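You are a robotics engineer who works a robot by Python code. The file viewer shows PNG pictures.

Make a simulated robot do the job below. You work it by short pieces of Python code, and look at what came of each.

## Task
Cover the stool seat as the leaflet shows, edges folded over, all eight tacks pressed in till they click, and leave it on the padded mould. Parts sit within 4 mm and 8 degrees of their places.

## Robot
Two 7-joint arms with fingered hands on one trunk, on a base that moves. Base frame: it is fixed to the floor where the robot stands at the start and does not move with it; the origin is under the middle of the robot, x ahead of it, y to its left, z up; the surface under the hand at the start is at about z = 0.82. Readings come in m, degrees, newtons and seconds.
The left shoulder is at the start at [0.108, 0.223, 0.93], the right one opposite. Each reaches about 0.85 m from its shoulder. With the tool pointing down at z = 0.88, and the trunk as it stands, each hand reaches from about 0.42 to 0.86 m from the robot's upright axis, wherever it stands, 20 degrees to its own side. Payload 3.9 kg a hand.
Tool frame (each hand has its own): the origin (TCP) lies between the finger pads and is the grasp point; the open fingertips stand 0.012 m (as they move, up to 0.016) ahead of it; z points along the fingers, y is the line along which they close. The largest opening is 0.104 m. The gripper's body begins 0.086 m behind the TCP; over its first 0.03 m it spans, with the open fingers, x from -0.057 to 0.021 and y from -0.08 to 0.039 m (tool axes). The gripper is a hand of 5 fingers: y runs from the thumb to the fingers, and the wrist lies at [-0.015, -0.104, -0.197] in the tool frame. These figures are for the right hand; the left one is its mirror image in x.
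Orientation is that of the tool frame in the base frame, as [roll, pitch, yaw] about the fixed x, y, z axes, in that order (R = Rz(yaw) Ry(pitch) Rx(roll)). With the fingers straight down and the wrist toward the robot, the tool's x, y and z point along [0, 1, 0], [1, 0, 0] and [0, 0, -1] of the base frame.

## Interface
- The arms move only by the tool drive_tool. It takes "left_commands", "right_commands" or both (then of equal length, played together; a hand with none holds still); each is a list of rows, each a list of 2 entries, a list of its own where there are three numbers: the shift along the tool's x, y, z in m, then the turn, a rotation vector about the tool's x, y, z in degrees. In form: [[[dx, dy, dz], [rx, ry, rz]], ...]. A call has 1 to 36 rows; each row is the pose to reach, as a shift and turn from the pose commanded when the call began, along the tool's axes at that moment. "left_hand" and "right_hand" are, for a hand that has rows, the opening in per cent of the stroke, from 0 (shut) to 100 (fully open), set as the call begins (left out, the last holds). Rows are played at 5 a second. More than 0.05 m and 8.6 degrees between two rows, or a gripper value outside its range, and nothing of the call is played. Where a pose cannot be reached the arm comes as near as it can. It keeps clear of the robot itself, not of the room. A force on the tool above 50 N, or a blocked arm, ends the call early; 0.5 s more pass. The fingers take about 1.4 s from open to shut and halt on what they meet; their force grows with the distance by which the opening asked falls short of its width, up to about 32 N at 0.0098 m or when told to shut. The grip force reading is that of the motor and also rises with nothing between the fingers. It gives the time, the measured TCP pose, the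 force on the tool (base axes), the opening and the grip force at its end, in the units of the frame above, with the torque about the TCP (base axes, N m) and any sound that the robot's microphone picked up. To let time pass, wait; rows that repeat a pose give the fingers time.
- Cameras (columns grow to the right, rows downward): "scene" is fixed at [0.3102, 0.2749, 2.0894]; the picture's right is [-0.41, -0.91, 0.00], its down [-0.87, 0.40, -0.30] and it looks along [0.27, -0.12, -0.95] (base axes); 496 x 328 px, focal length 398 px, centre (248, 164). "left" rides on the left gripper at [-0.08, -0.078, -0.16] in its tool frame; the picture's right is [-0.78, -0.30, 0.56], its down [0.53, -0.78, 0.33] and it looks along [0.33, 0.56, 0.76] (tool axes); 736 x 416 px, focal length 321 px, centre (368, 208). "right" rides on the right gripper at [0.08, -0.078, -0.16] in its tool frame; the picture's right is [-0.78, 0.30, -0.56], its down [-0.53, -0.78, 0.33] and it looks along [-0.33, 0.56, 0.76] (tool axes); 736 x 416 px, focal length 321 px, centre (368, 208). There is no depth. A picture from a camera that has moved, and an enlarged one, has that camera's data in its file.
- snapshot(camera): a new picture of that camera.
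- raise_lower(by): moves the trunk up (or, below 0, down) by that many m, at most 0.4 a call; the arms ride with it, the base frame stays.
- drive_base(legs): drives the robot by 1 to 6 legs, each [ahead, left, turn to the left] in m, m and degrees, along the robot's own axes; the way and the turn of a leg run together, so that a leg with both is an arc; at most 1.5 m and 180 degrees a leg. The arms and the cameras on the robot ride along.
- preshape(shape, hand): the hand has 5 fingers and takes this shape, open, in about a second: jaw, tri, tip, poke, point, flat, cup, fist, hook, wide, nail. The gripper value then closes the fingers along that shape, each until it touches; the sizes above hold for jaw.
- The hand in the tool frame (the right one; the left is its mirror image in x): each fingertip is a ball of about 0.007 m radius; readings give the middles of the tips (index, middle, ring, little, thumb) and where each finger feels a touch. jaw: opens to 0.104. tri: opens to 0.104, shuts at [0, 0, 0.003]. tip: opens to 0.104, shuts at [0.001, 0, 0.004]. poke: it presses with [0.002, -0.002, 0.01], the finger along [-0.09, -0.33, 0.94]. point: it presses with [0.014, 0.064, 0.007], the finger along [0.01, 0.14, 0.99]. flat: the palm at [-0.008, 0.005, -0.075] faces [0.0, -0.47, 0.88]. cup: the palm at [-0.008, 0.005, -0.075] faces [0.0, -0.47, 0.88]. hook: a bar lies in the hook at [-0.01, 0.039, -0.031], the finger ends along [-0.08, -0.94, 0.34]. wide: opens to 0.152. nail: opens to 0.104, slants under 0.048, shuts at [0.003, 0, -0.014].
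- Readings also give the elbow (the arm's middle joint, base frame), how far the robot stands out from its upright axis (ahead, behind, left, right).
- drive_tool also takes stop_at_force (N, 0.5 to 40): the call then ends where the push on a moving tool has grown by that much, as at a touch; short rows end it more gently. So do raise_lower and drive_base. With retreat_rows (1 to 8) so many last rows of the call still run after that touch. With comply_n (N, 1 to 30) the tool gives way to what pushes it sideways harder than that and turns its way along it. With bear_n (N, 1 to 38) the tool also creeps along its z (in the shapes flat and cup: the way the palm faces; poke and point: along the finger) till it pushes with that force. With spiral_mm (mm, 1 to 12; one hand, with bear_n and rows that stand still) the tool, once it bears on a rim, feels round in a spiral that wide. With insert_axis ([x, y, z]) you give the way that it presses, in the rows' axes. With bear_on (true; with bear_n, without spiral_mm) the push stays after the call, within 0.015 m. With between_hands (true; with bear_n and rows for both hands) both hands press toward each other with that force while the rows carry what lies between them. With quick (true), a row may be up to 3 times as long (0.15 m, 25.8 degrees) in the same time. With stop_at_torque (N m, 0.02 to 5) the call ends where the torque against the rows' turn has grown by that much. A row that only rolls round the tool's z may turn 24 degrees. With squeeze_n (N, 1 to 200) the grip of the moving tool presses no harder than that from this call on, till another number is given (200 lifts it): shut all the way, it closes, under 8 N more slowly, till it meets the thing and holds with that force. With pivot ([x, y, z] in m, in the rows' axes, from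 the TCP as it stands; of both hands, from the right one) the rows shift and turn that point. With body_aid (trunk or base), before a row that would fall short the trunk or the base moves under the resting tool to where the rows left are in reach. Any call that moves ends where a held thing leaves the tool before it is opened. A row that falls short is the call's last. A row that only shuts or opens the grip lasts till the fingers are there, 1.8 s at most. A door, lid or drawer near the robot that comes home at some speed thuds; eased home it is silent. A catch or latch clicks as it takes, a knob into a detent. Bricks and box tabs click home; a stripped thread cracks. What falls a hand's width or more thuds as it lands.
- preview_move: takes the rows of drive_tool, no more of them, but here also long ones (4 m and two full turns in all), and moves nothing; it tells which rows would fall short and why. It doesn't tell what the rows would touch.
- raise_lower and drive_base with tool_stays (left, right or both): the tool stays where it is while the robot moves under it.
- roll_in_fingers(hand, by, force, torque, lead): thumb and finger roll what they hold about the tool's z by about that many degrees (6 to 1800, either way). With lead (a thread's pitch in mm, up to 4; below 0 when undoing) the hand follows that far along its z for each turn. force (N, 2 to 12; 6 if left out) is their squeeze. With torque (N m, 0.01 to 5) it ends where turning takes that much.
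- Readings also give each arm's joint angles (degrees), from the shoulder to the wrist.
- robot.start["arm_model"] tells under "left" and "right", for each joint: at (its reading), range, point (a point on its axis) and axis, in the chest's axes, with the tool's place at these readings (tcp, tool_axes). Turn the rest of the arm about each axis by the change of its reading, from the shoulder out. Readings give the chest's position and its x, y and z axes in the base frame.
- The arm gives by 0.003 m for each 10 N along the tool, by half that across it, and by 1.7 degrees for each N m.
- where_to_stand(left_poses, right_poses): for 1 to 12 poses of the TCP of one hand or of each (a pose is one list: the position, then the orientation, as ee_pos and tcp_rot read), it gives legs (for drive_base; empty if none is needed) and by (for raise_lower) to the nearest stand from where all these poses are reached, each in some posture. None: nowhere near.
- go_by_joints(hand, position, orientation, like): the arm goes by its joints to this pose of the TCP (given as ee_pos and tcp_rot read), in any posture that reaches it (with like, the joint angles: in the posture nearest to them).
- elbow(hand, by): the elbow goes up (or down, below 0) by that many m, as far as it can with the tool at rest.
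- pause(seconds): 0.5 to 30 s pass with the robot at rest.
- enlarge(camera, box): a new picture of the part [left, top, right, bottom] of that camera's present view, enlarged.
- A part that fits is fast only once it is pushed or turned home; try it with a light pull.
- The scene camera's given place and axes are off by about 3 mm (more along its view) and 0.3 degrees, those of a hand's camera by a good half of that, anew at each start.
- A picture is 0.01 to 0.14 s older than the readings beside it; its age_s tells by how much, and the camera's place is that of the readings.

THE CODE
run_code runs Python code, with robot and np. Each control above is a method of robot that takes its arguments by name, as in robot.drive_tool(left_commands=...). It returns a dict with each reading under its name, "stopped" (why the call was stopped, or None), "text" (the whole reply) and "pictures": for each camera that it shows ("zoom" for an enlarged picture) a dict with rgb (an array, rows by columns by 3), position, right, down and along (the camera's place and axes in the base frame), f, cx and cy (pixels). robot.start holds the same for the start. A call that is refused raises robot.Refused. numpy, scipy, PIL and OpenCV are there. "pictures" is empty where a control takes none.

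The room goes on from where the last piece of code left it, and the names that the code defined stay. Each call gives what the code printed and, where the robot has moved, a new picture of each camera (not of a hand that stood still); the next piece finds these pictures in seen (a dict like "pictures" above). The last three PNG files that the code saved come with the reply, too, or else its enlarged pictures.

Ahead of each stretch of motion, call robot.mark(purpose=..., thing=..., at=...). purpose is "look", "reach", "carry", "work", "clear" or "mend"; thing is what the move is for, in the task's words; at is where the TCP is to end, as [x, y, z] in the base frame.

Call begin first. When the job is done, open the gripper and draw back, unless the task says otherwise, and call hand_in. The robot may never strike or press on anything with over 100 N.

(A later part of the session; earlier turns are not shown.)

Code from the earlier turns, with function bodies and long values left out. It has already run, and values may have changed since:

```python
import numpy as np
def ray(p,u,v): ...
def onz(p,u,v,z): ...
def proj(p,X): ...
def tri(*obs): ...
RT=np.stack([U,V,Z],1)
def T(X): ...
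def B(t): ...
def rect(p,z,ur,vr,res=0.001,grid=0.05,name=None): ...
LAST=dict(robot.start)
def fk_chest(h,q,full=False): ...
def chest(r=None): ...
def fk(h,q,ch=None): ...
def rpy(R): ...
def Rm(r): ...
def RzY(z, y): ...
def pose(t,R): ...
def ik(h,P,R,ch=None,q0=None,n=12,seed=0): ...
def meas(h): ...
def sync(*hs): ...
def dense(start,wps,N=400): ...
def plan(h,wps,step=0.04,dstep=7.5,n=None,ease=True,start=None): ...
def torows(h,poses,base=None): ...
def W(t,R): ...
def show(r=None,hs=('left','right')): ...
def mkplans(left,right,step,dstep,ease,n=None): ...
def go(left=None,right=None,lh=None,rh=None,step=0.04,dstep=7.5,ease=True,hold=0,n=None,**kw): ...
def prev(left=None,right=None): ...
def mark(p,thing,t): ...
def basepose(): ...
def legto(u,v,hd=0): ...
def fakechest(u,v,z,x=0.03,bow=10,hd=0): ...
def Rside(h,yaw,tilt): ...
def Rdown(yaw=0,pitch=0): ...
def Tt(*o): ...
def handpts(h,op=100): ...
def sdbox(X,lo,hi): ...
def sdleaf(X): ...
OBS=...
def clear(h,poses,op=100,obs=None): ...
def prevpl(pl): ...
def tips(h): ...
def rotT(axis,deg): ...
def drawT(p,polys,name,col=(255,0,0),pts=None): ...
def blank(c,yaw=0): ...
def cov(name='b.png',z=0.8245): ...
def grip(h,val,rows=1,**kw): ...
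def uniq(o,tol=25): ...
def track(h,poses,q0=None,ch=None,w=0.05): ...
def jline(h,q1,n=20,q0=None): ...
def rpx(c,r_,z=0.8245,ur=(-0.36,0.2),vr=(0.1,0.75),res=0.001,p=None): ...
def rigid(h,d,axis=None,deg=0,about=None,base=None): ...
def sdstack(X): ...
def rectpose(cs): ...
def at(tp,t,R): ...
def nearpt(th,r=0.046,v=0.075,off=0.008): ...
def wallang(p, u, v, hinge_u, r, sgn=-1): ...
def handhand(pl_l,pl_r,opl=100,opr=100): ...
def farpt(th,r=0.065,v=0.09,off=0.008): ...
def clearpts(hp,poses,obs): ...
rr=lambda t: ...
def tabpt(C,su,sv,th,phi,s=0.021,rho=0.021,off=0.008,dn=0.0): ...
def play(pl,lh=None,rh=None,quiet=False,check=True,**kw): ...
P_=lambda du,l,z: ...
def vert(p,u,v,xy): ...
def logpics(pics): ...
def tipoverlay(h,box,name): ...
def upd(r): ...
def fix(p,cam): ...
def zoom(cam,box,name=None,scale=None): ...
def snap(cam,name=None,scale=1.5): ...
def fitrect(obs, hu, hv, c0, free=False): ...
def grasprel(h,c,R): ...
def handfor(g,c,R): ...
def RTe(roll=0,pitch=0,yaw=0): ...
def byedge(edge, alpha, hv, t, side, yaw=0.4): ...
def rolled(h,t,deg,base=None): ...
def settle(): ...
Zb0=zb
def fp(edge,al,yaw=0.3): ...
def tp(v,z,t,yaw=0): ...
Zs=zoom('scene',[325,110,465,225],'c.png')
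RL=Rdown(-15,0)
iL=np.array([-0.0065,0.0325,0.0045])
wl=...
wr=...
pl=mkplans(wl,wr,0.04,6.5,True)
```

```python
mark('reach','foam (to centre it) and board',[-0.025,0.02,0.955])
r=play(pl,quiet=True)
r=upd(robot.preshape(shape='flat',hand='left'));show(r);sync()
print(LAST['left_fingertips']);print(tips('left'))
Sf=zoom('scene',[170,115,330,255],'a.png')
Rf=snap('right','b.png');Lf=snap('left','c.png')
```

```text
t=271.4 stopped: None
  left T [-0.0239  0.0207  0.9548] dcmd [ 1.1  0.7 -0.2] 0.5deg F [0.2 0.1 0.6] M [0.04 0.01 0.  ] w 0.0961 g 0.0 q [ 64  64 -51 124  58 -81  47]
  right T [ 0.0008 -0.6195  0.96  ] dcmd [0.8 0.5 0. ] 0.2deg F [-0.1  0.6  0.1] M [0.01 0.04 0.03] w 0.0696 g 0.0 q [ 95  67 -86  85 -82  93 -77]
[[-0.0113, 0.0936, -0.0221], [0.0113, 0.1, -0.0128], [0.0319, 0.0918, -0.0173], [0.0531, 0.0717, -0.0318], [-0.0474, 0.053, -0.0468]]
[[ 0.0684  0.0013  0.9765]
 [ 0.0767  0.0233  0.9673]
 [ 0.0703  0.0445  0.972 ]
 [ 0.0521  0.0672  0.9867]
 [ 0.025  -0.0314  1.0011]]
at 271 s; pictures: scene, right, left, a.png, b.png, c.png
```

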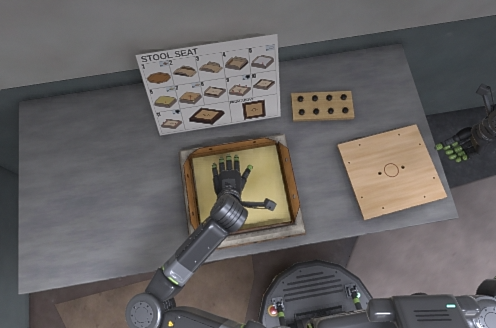

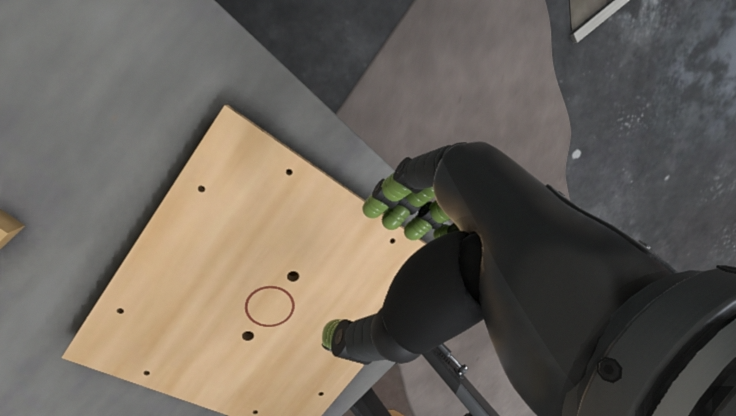

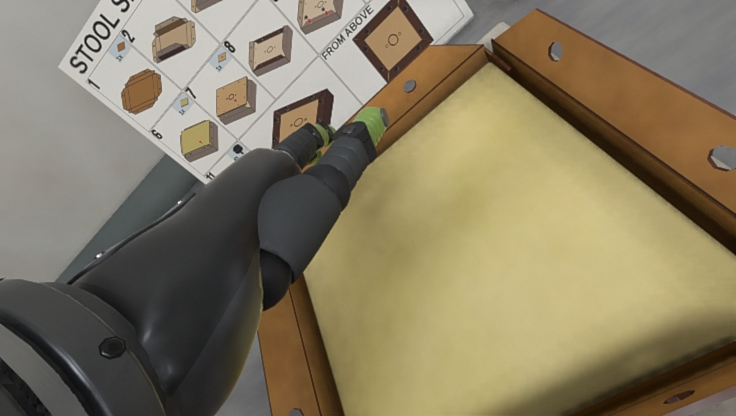

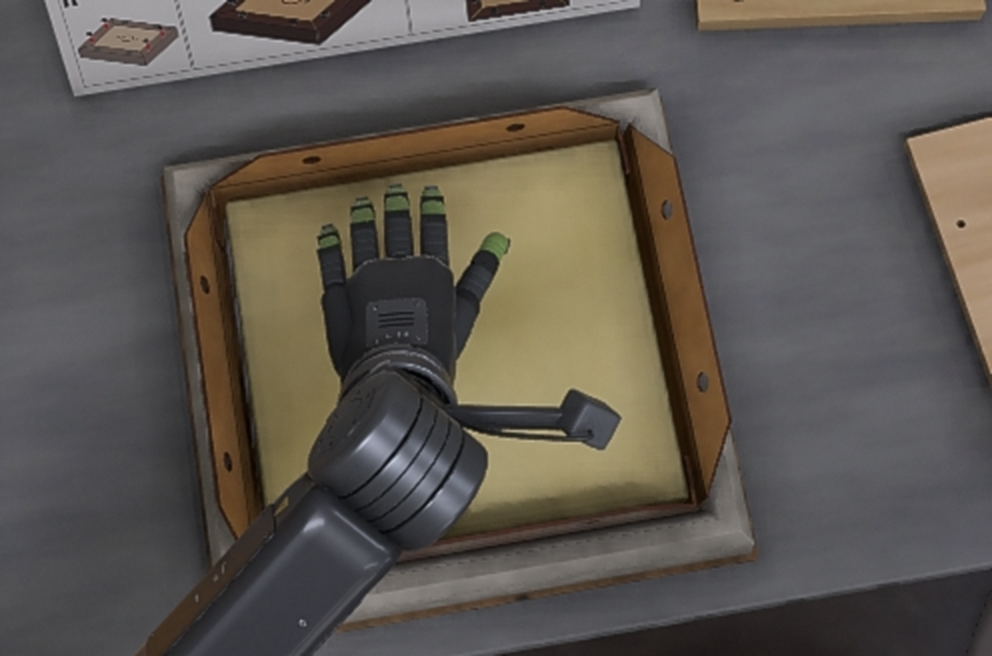

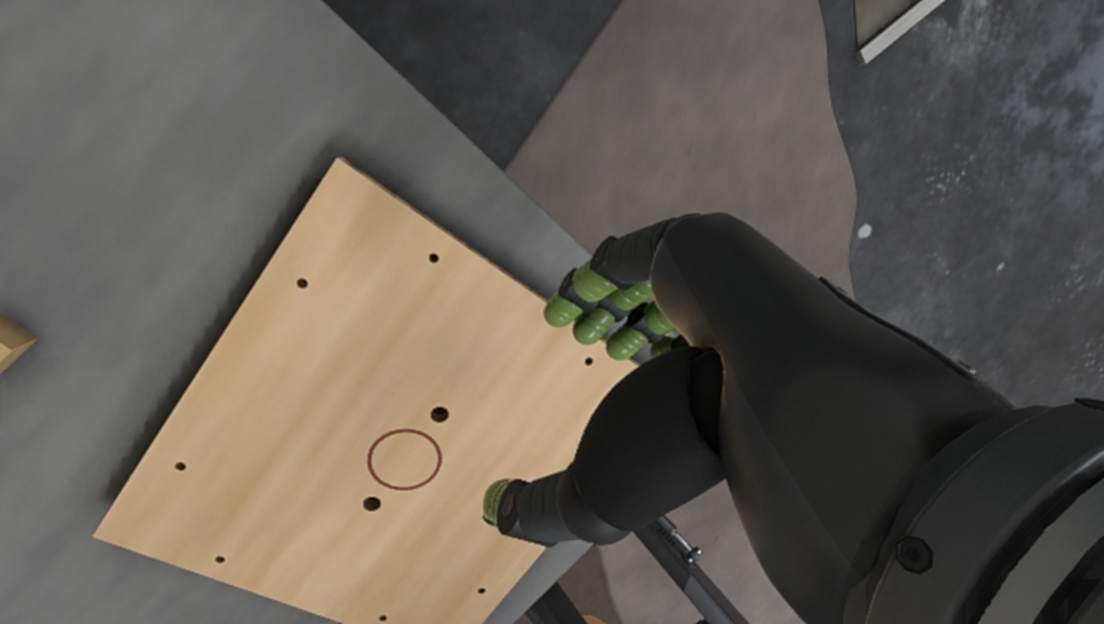

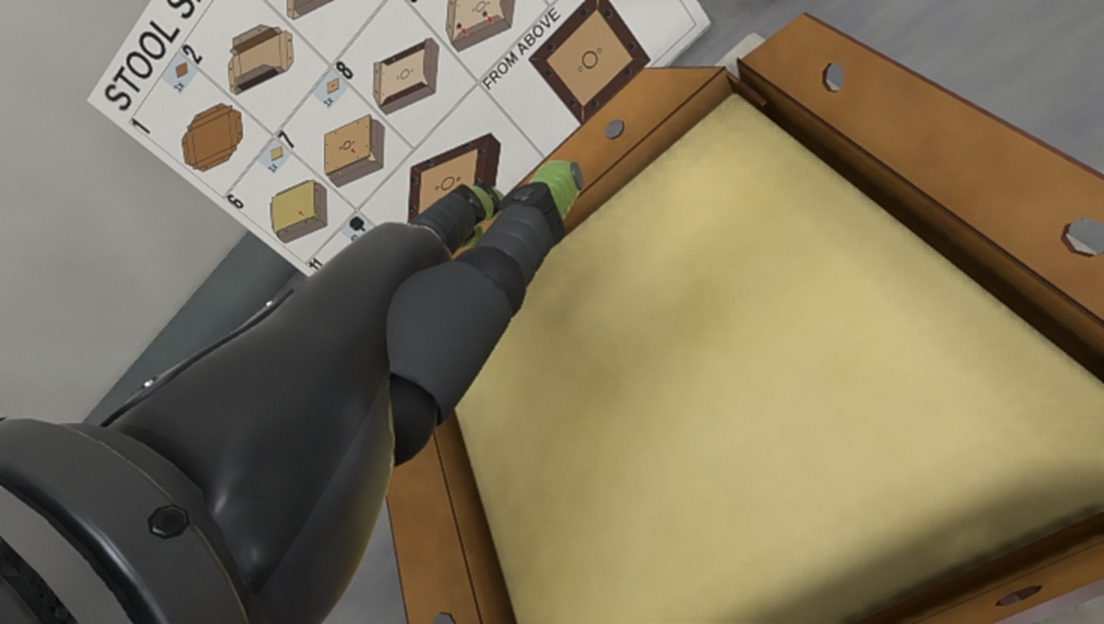

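```python
Rb1=Rf
z2=zoom('scene',[190,135,230,165],'a.png');z5=zoom('scene',[255,125,295,155],'b.png');z3=zoom('scene',[265,205,305,235],'c.png')
mF=np.array(LAST['left_fingertips'][1])
Rfl=Rdown(-5,-6)
wl=[at(mF,[0.04,0.005,0.91],Rfl),at(mF,[0.03,0.0,0.882],Rfl)]
prevpl({'left':plan('left',wl,0.03,6)})
```

```text
every row is in reach
at 271 s; pictures: scene, a.png, b.png, c.png
```

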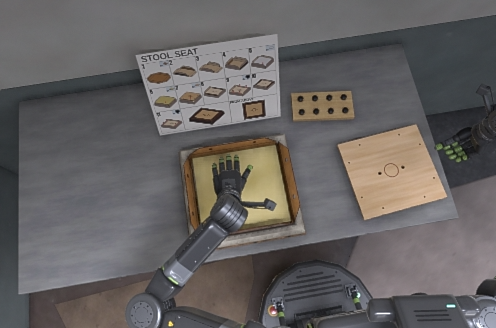

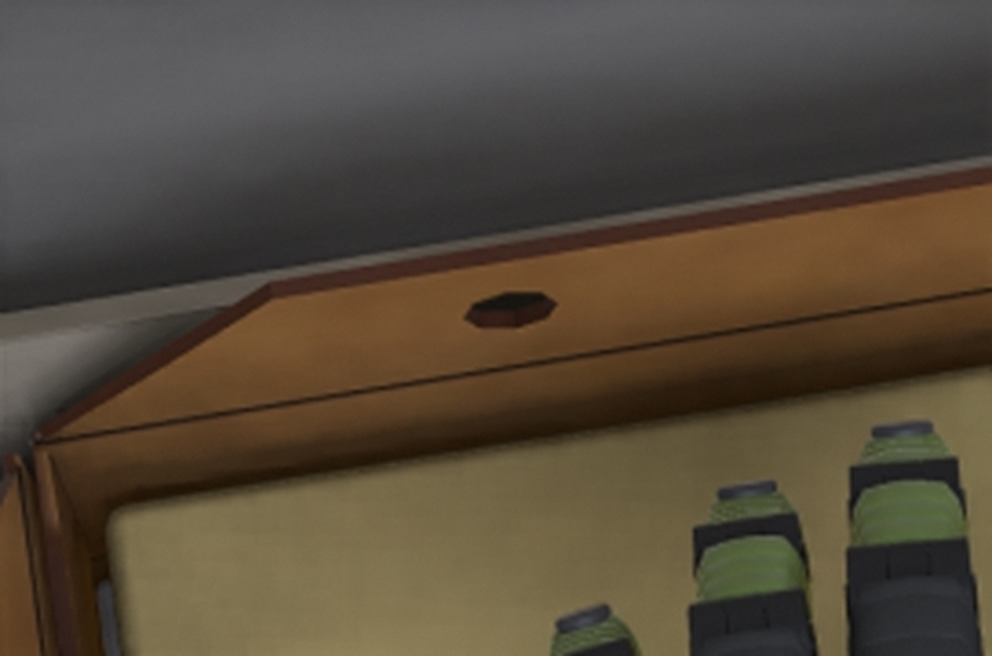

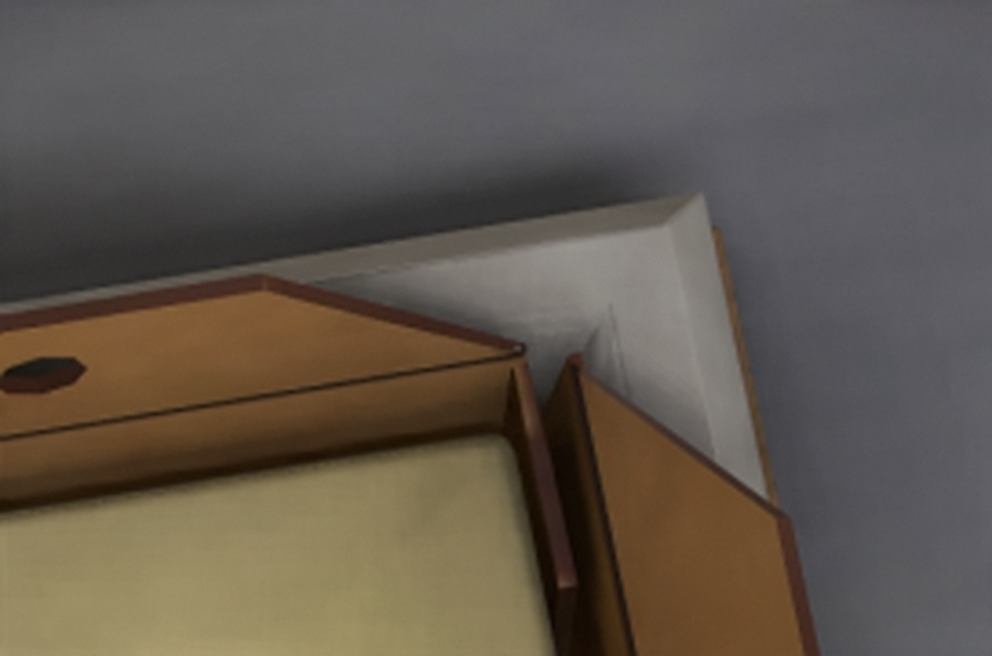

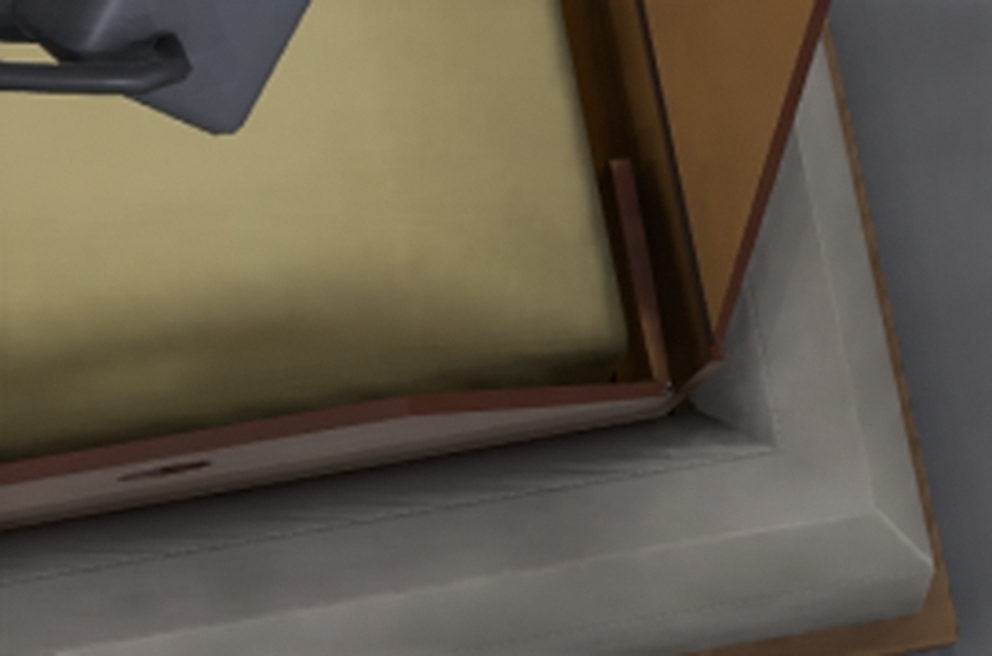

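```python
mark('reach','foam',T(wl[-1][0]))
r=go(left=wl,step=0.03,quiet=True)
r=go(left=[rigid('left',[0,0,-0.014])],step=0.004,ease=False,stop_at_force=2.5)
print(tips('left'))
z2=zoom('scene',[190,135,230,165],'a.png');z5=zoom('scene',[255,125,295,155],'b.png')
```

```text
t=275.1 stopped: None
  left T [-0.0701 -0.0031  0.8656] dcmd [ 1.2 -0.6 -0.1] 0.4deg F [ 1.  -0.3  1.1] M [-0.03 -0.1   0.05] w 0.0961 g 0.1 q [ 53  64 -56 129  48 -78  54]
  > left_touch: [-, [0.0101, 0.1068, -0.0134], -, -, -]
  > left joints allow a turn about the tool's z of: [220.0, -110.0]
[[ 0.0263 -0.0231  0.8811]
 [ 0.0375 -0.0021  0.8746]
 [ 0.0318  0.0213  0.8797]
 [ 0.0134  0.0455  0.8939]
 [-0.0142 -0.049   0.9078]]
at 275 s; pictures: scene, left, a.png, b.png
```

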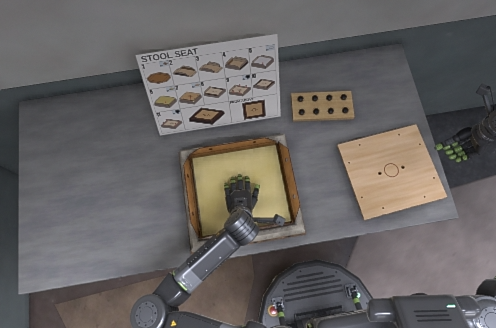

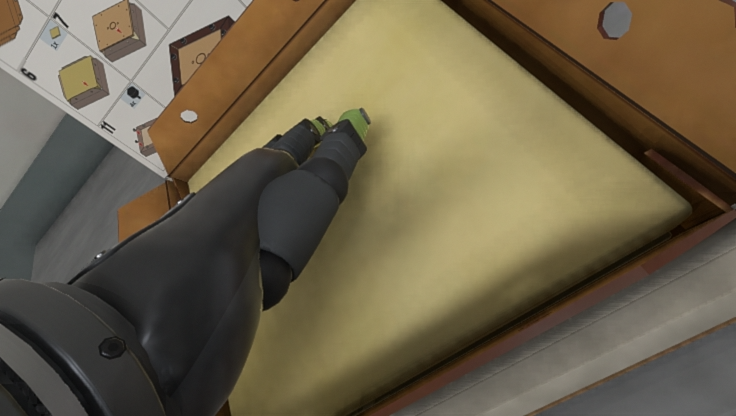

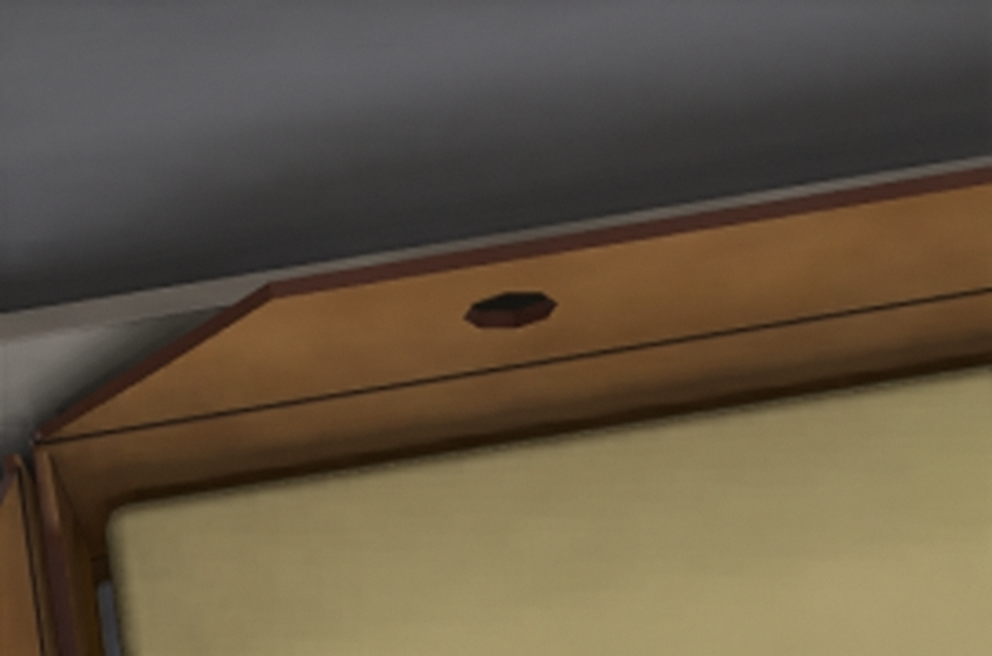

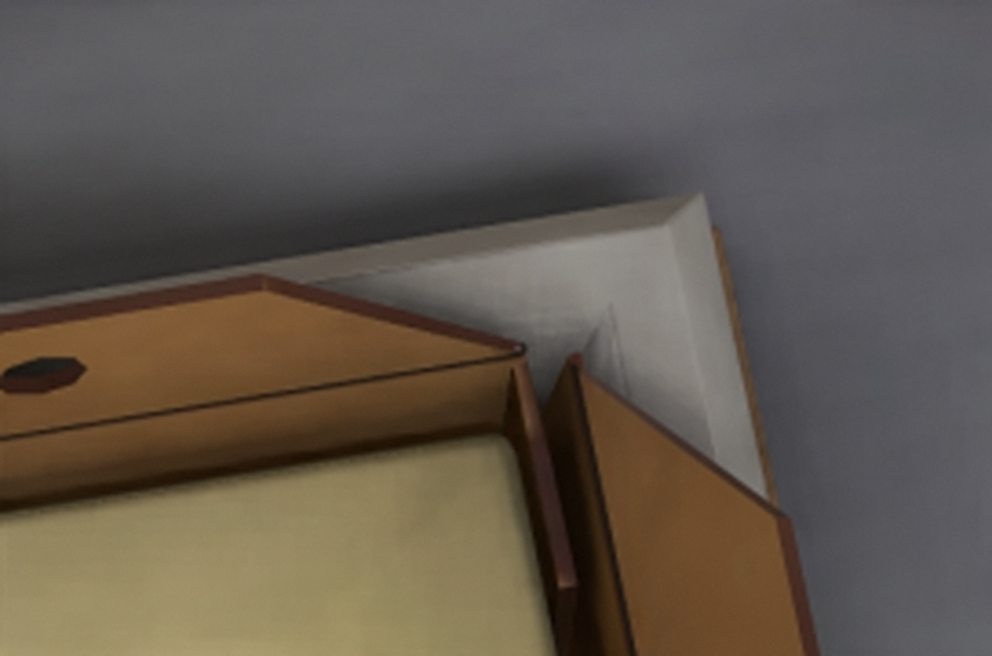

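```python
wl=[rigid('left',[-0.002,0,-0.005]),rigid('left',[-0.003,0.0025,-0.007]),rigid('left',[-0.004,0.0055,-0.007])]
mark('work','foam',T(wl[-1][0]))
r=play({'left':wl+[wl[-1]]})
print(tips('left'))
z2=zoom('scene',[190,135,230,165],'a.png');z5=zoom('scene',[255,125,295,155],'b.png')
```

```text
t=276.4 stopped: None
  left T [-0.0742  0.0001  0.8591] dcmd [ 1.2 -2.9  0.4] 1.0deg F [ 1.1 -1.9  3.7] M [ 0.01 -0.44 -0.21] w 0.0961 g 0.0 q [ 51  65 -56 129  47 -76  54]
  > left_touch: [-, [0.0089, 0.1091, -0.0182], -, -, -]
  > left joints allow a turn about the tool's z of: [220.0, -110.0]
[[ 0.0219 -0.0208  0.8758]
 [ 0.036  -0.0014  0.8726]
 [ 0.0278  0.0236  0.8745]
 [ 0.0094  0.0479  0.8884]
 [-0.0192 -0.0464  0.9019]]
at 276 s; pictures: scene, left, a.png, b.png
```

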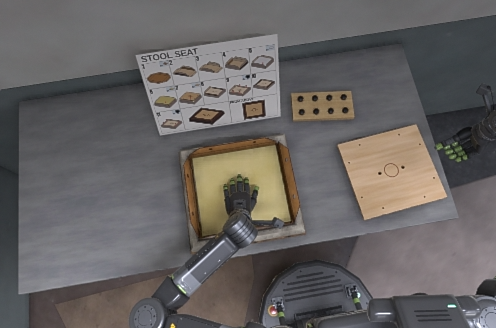

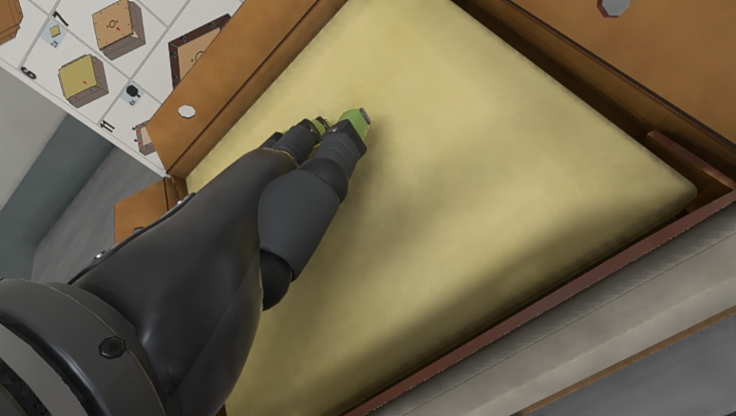

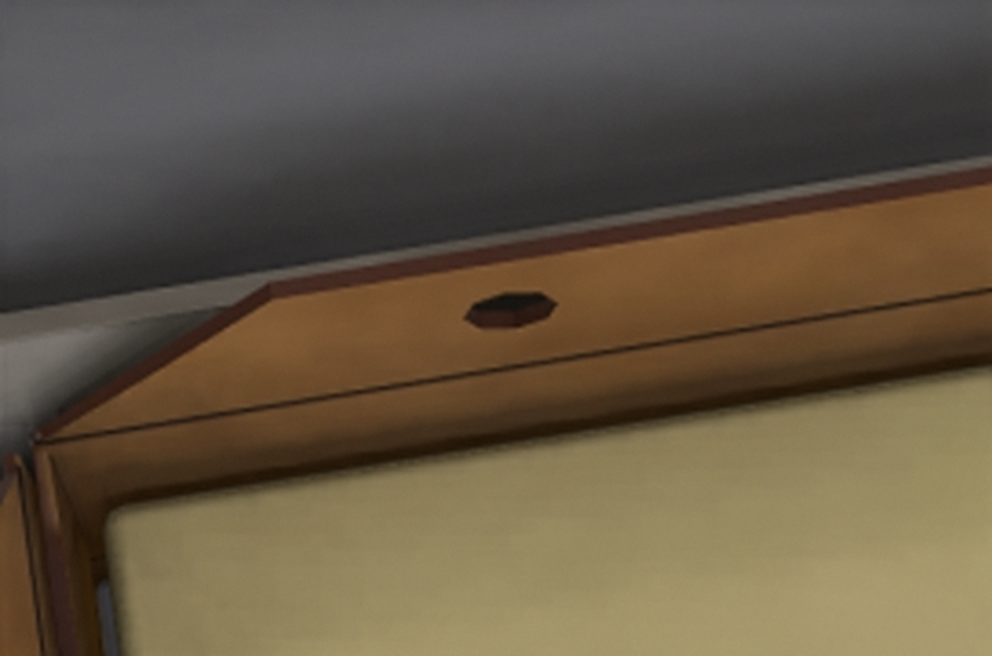

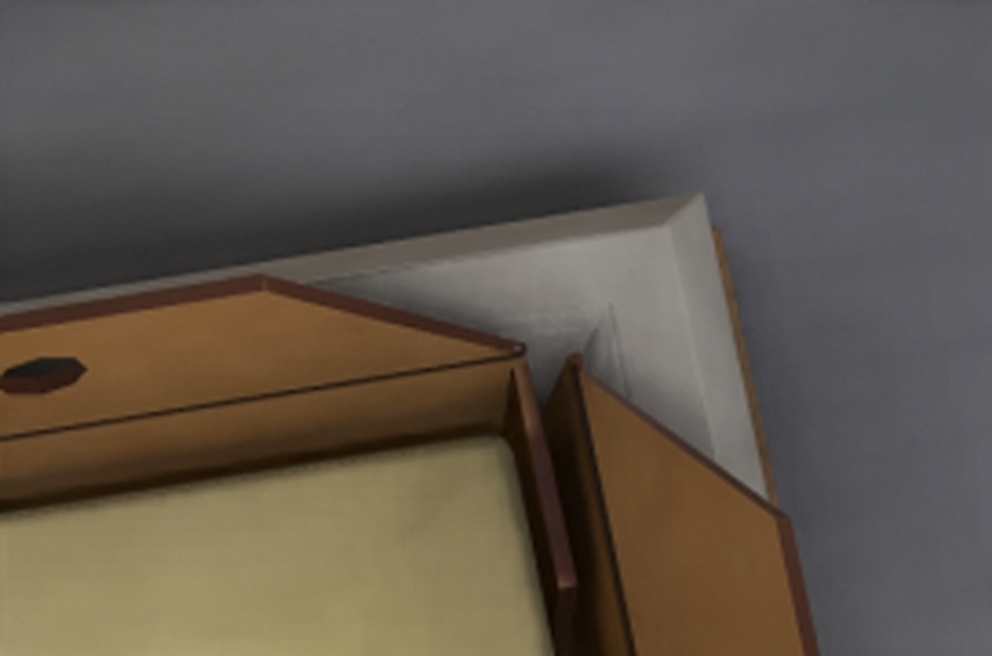

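```python
wl=[rigid('left',[-0.0003,0.0018,0]),rigid('left',[-0.0006,0.0035,0])]
mark('work','foam',T(wl[-1][0]))
r=play({'left':wl+[wl[-1]]})
print(tips('left')[1])
z2=zoom('scene',[190,135,230,165],'a.png');z5=zoom('scene',[255,125,295,155],'b.png')
```

```text
t=277.6 stopped: None
  left T [-0.0745  0.0039  0.8616] dcmd [ 1.5 -2.6  2.9] 1.7deg F [ 2.4 -3.8  5.1] M [ 0.03 -0.56 -0.39] w 0.0961 g 0.1 q [ 51  66 -56 129  47 -75  54]
  > left_touch: [-, [0.0098, 0.1063, -0.0163], -, -, -]
  > left joints allow a turn about the tool's z of: [220.0, -110.0]
[0.0342 0.0031 0.874 ]
at 278 s; pictures: scene, a.png, b.png
```

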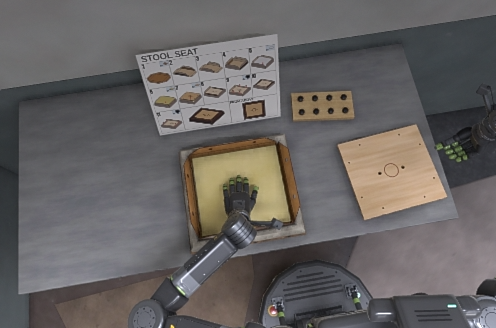

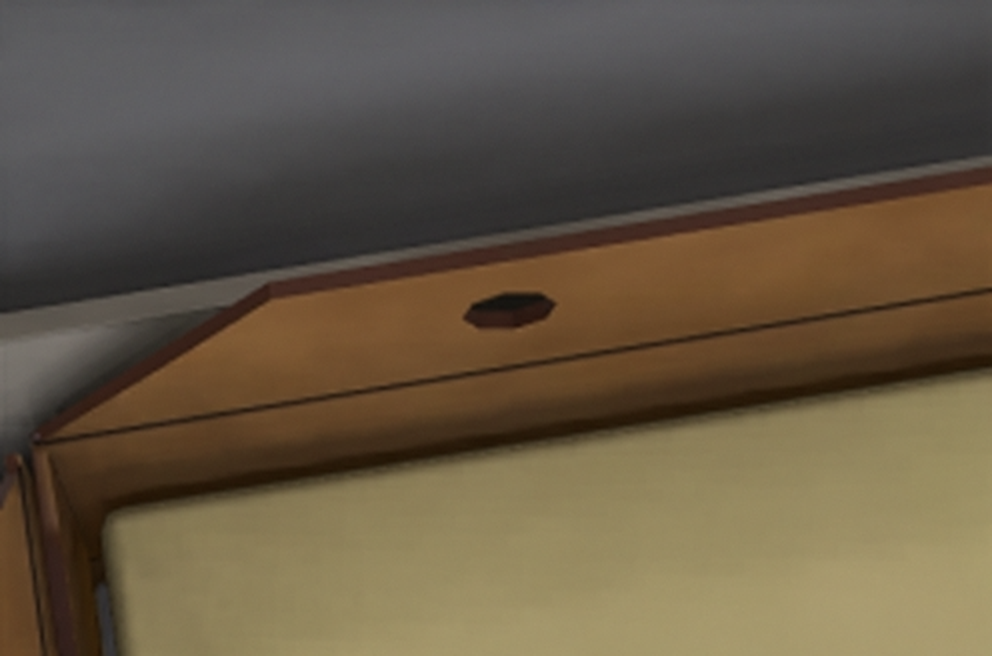

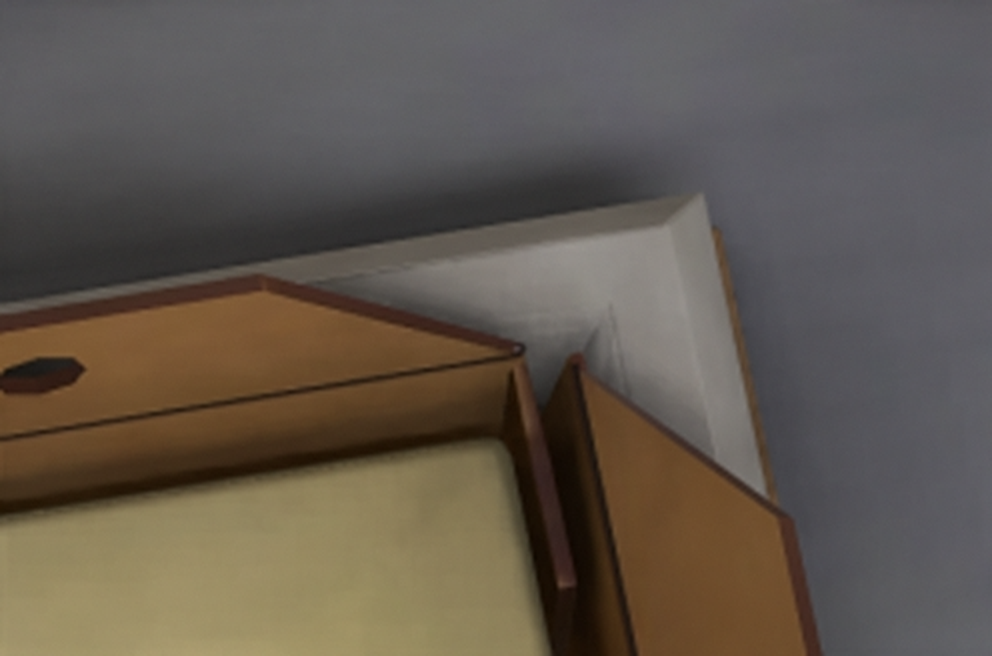

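```python
for a,b in [((240,268),(302,283)),((467,227),(434,258)),((483,511),(440,414)),((277,14),(338,158))]:
    print(Tt((Zb0,*a),(Rb1,*b)))
print('with scene',Tt((Zs,518,140),(Rb1,302,283),(Zb0,240,268)),Tt((Zs,637,195),(Rb1,434,258),(Zb0,467,227)))
X,_=Tt((Zb0,277,14),(Rb1,338,158))
print('bottom of FR corner',vert(Zb0,288,3,X))
P={'FR':(338,158),'FL':(93,536),'h_fr':(302,283),'h_rf':(434,258),'h_rn':(589,361),'h_fl':(180,466),'h_lf':(220,559),'h_ln':(383,618),'h_nl':(481,591),'v1':(440,414),'v2':(372,504)}
for k,p in P.items(): print(k,T(onz(Rb1,*p,0.846)))
z=zoom('right',[180,80,330,170],'a.png')
z=zoom('scene',[350,200,400,230],'b.png')
```

```text
(array([ 0.0995, -0.5508,  0.8438]), [0.0012, 0.0012])
(array([ 0.0541, -0.6094,  0.8435]), [0.0012, 0.0012])
(array([-0.0131, -0.5329,  0.8456]), [0.001, 0.001])
(array([ 0.1254, -0.6182,  0.8407]), [0.0011, 0.0011])
with scene (array([ 0.1   , -0.5541,  0.8503]), [0.0017, 0.0021, 0.001]) (array([ 0.0555, -0.612 ,  0.8518]), [0.0011, 0.002, 0.0014])
bottom of FR corner [ 0.1265 -0.6185  0.8322]
FR [ 0.1236 -0.6192  0.846 ]
FL [ 0.0968 -0.3436  0.846 ]
h_fr [ 0.0982 -0.5518  0.846 ]
h_rf [ 0.0532 -0.6099  0.846 ]
h_rn [-0.0654 -0.6216  0.846 ]
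h_fl [ 0.0849 -0.4137  0.846 ]
h_lf [ 0.0297 -0.3656  0.846 ]
h_ln [-0.089  -0.3767  0.846 ]
h_nl [-0.1338 -0.4341  0.846 ]
v1 [-0.014 -0.533  0.846]
v2 [-0.0218 -0.4535  0.846 ]
at 278 s; pictures: a.png, b.png
```

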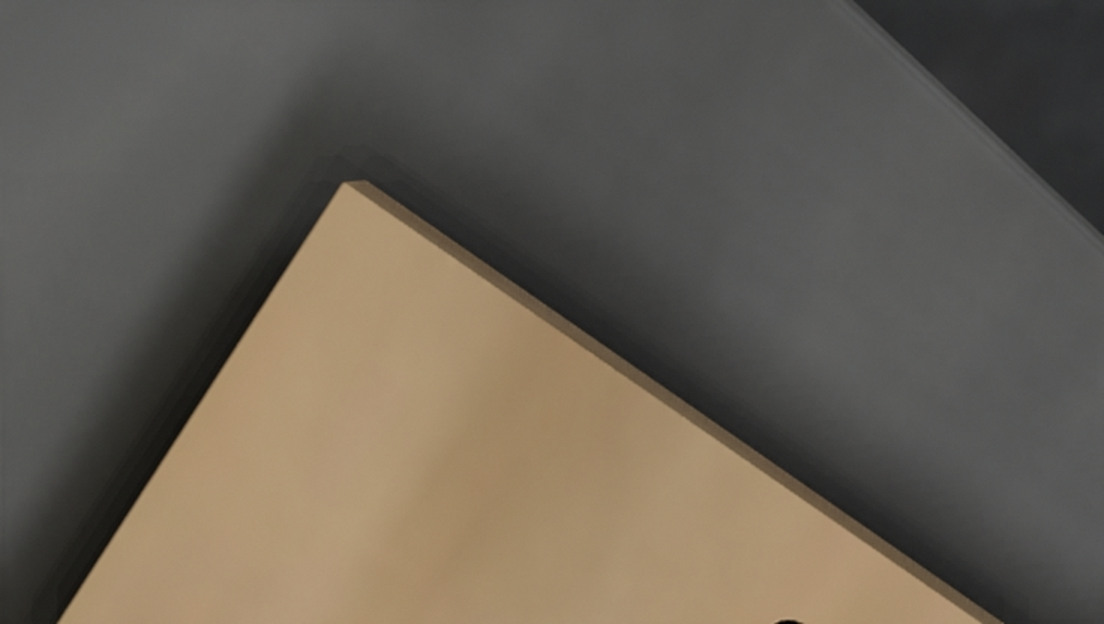

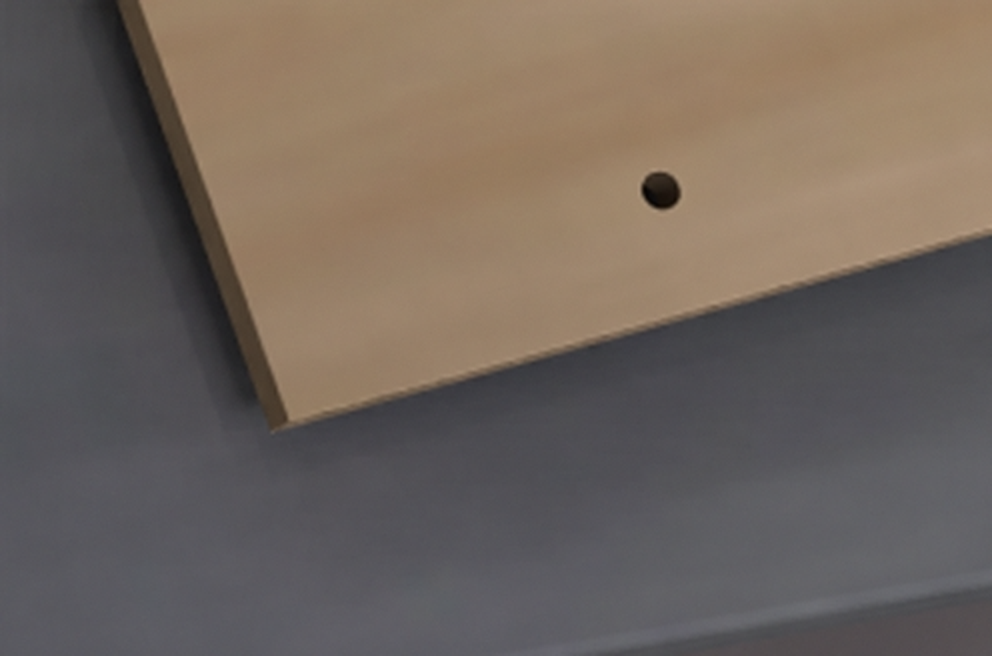

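```python
wl=[rigid('left',[0,-0.003,0.02]),W([-0.05,-0.01,0.94],Rdown(0,-3)),W([-0.03,-0.10,0.99],Rdown(30,0)),W([-0.03,-0.25,0.99],Rside('left',0,70))]
pl={'left':plan('left',wl,0.04,7.5)}
prevpl(pl)
print([np.round(q) for _,q in track('left',pl['left'])][-1])
RLb=Rside('left',5.65,45);RRb=Rside('right',-5.65,45)
print(RLb[:,2]@RT,RRb[:,2]@RT)
wl2=wl+[W([-0.03,-0.35,0.93],RLb),W([-0.03,-0.365,0.85],RLb)]
pl2={'left':plan('left',wl2,0.04,7.5)};prevpl(pl2)
print([np.round(q) for _,q in track('left',pl2['left'])][-1])
clear('left',pl2['left'],50,{k:OBS[k] for k in('mould','leaflet','box','table')})
```

```text
every row is in reach
[ 110.    8.  -99.   84.  102. -102.  163.]
[ 0.0696 -0.7037 -0.7071] [-0.0696  0.7037 -0.7071]
every row is in reach
[  99.    3. -110.   83.   99.  -63.  172.]
left 22 {'mould': (-0.0054, 0, [-0.006, 0.033, 0.004]), 'leaflet': (0.2652, 0, [0.046, 0.048, -0.035]), 'box': (-0.0534, 0, [0.028, 0.033, 0.0]), 'table': (-0.0072, 21, [-0.006, 0.033, 0.004])}
at 278 s; pictures: scene
```

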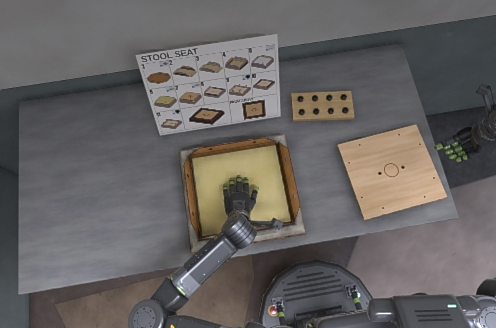

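```python
wl=[rigid('left',[0,-0.003,0.02]),W([-0.05,-0.01,0.945],Rdown(0,-3)),W([-0.03,-0.10,1.0],Rdown(30,0)),W([-0.03,-0.25,1.0],Rside('left',8,65)),W([-0.03,-0.34,0.97],Rside('left',10,50))]
mark('reach','board',[-0.03,-0.34,0.97])
r=go(left=wl,step=0.04,quiet=True)
r=upd(robot.preshape(shape='tri',hand='left'));show(r);sync()
print(LAST['left_fingertips'])
Lb1=snap('left','c.png');Sf=zoom('scene',[170,115,330,255],'a.png')
```

```text
t=283.1 stopped: None
  left T [-0.0302 -0.3416  0.9685] dcmd [-0.2 -1.6 -1.5] 0.4deg F [0.5 0.  0.3] M [ 0.01 -0.01 -0.01] w 0.0978 g 0.0 q [ 119    3 -113   87  117  -69  174]
  right T [-0.0004 -0.6193  0.959 ] dcmd [-1.2  0.2 -1. ] 0.0deg F [-0.1 -0.8  1. ] M [ 0.02  0.03 -0.04] w 0.0696 g 0.0 q [ 96  67 -87  85 -81  93 -77]
[[-0.0091, 0.0599, 0.0022], [0.0097, 0.0601, 0.0041], [0.0256, -0.0065, -0.051], [0.0395, -0.0087, -0.0557], [-0.0066, -0.053, 0.0044]]
at 284 s; pictures: scene, left, c.png, a.png
```

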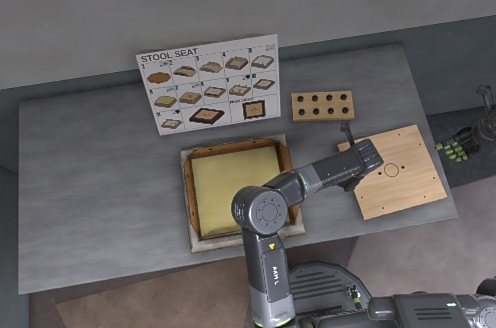

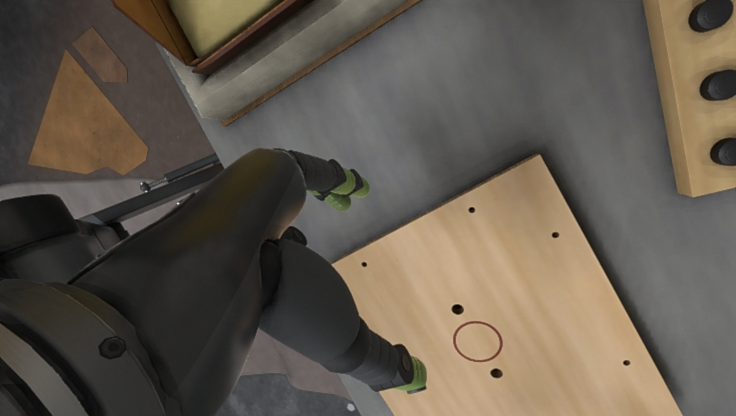

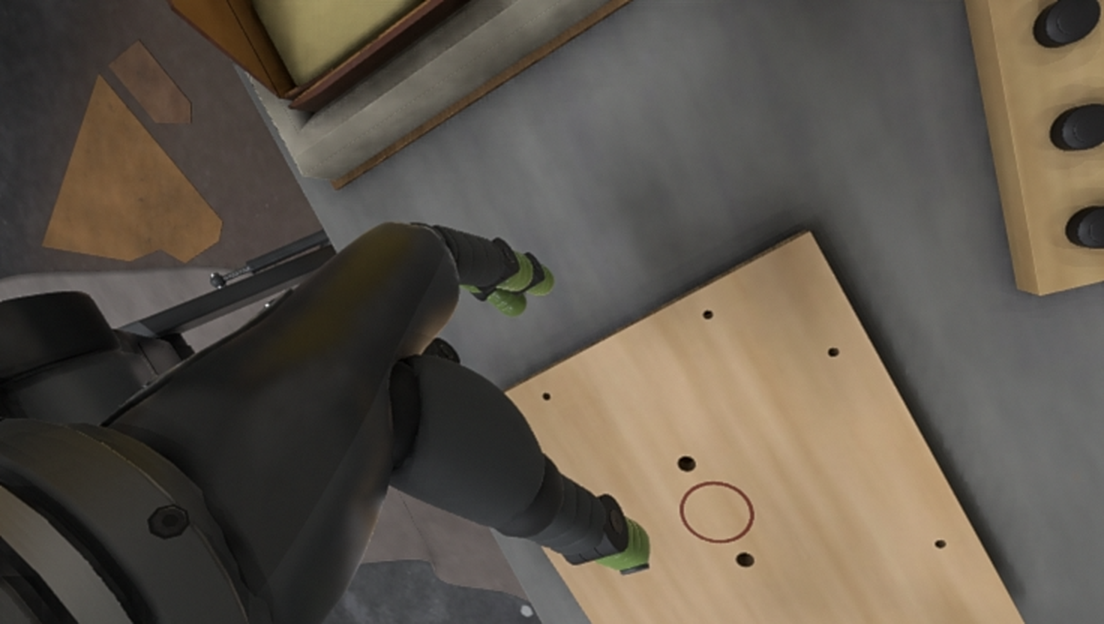

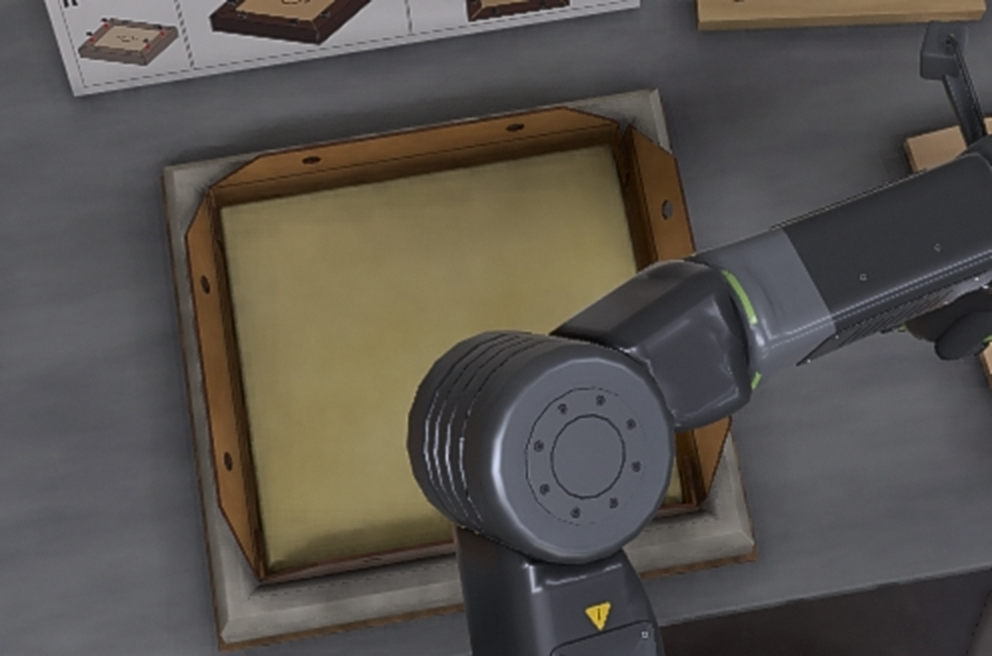

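```python
z2=zoom('scene',[190,135,230,165],'a.png');z5=zoom('scene',[255,125,295,155],'b.png');z4=zoom('scene',[190,215,230,245],'c.png')
```

```text
at 287 s; pictures: a.png, b.png, c.png
```

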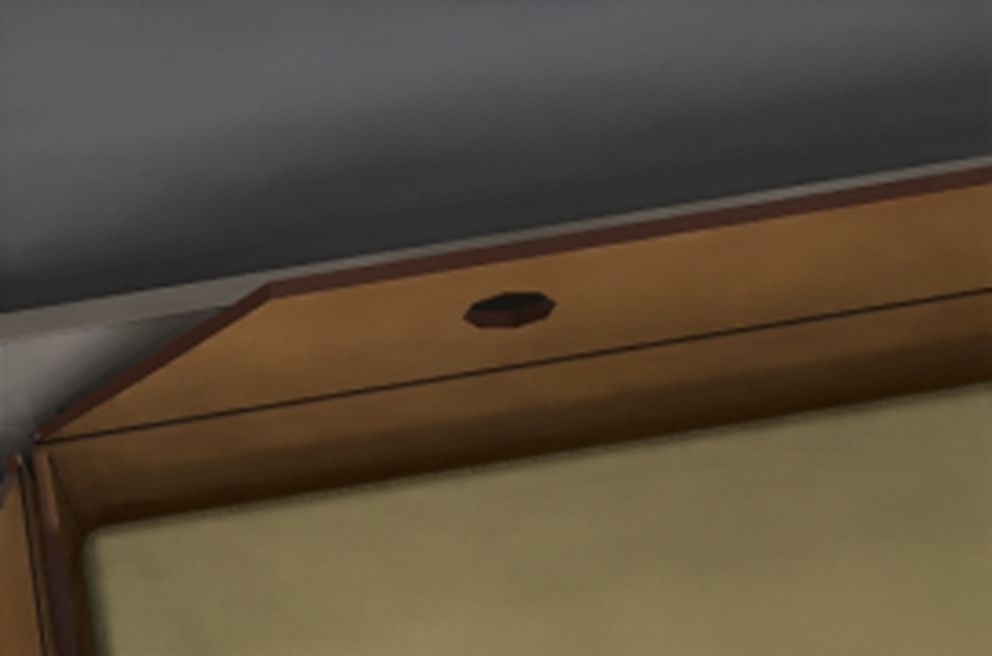

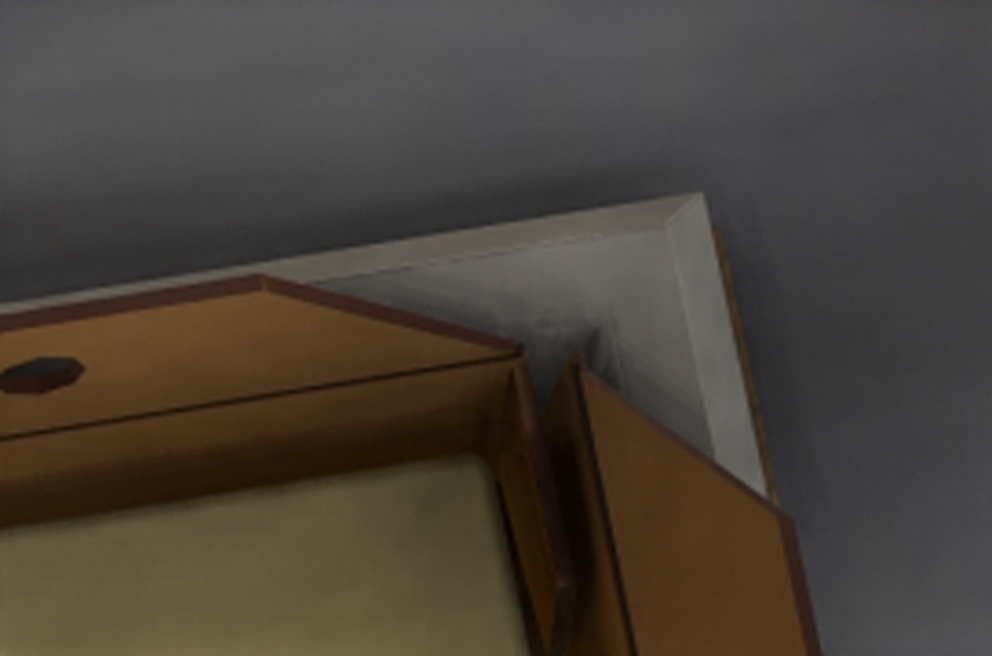

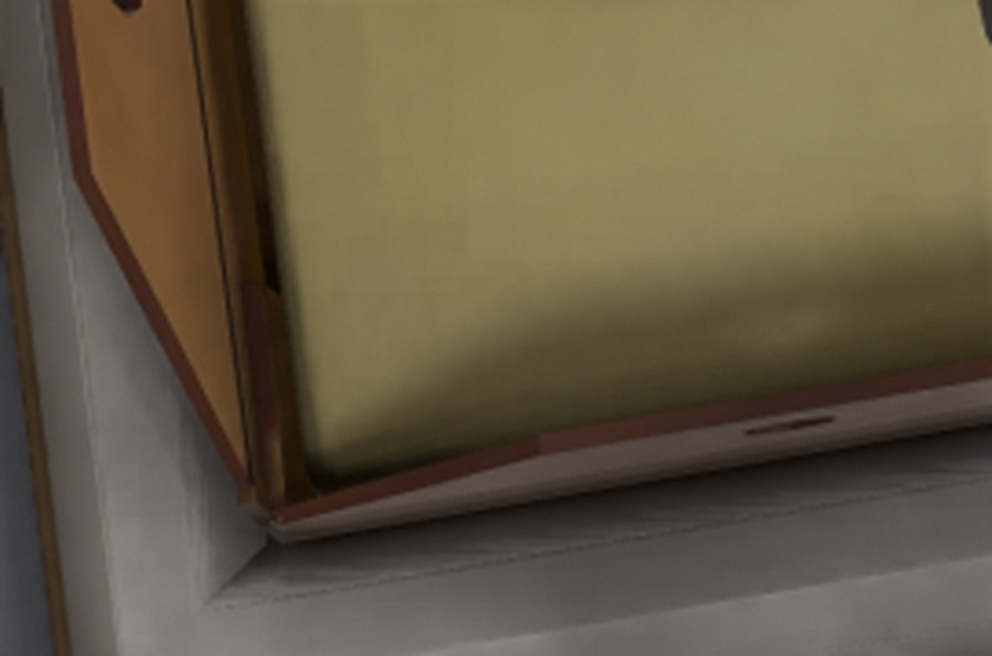

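```python
print('FR',T(onz(z5,486,451,0.867)),'FL',T(onz(z2,82,529,0.867)),'NL',T(onz(z4,310,477,0.867)))
print('far edge',T(onz(z2,500,461,0.866)),T(onz(z5,200,493,0.866)),'left edge',T(onz(z4,262,150,0.865)),T(onz(z2,95,630,0.865)),'right',T(onz(z5,515,580,0.866)))
z9=zoom('left',[130,0,310,90],'a.png')
r=robot.snapshot(camera='left');show(upd(r))
```

```text
FR [ 0.1258 -0.1342  0.867 ] FL [0.1244 0.1409 0.867 ] NL [-0.1282  0.1401  0.867 ]
far edge [0.1251 0.0785 0.866 ] [ 0.1266 -0.0909  0.866 ] left edge [-0.0814  0.141   0.865 ] [0.1092 0.1411 0.865 ] right [ 0.1053 -0.1348  0.866 ]
Traceback (most recent call last):
  File "code160", line 4, in <module>
    r=robot.snapshot(camera='left');show(upd(r))
                                    ~~~~^^^^^^^^
  File "code13", line 51, in show
    print('t=%.1f'%r['clock'],'stopped:',r.get('stopped'))
                   ~^^^^^^^^^
KeyError: 'clock'
at 290 s; pictures: a.png
```

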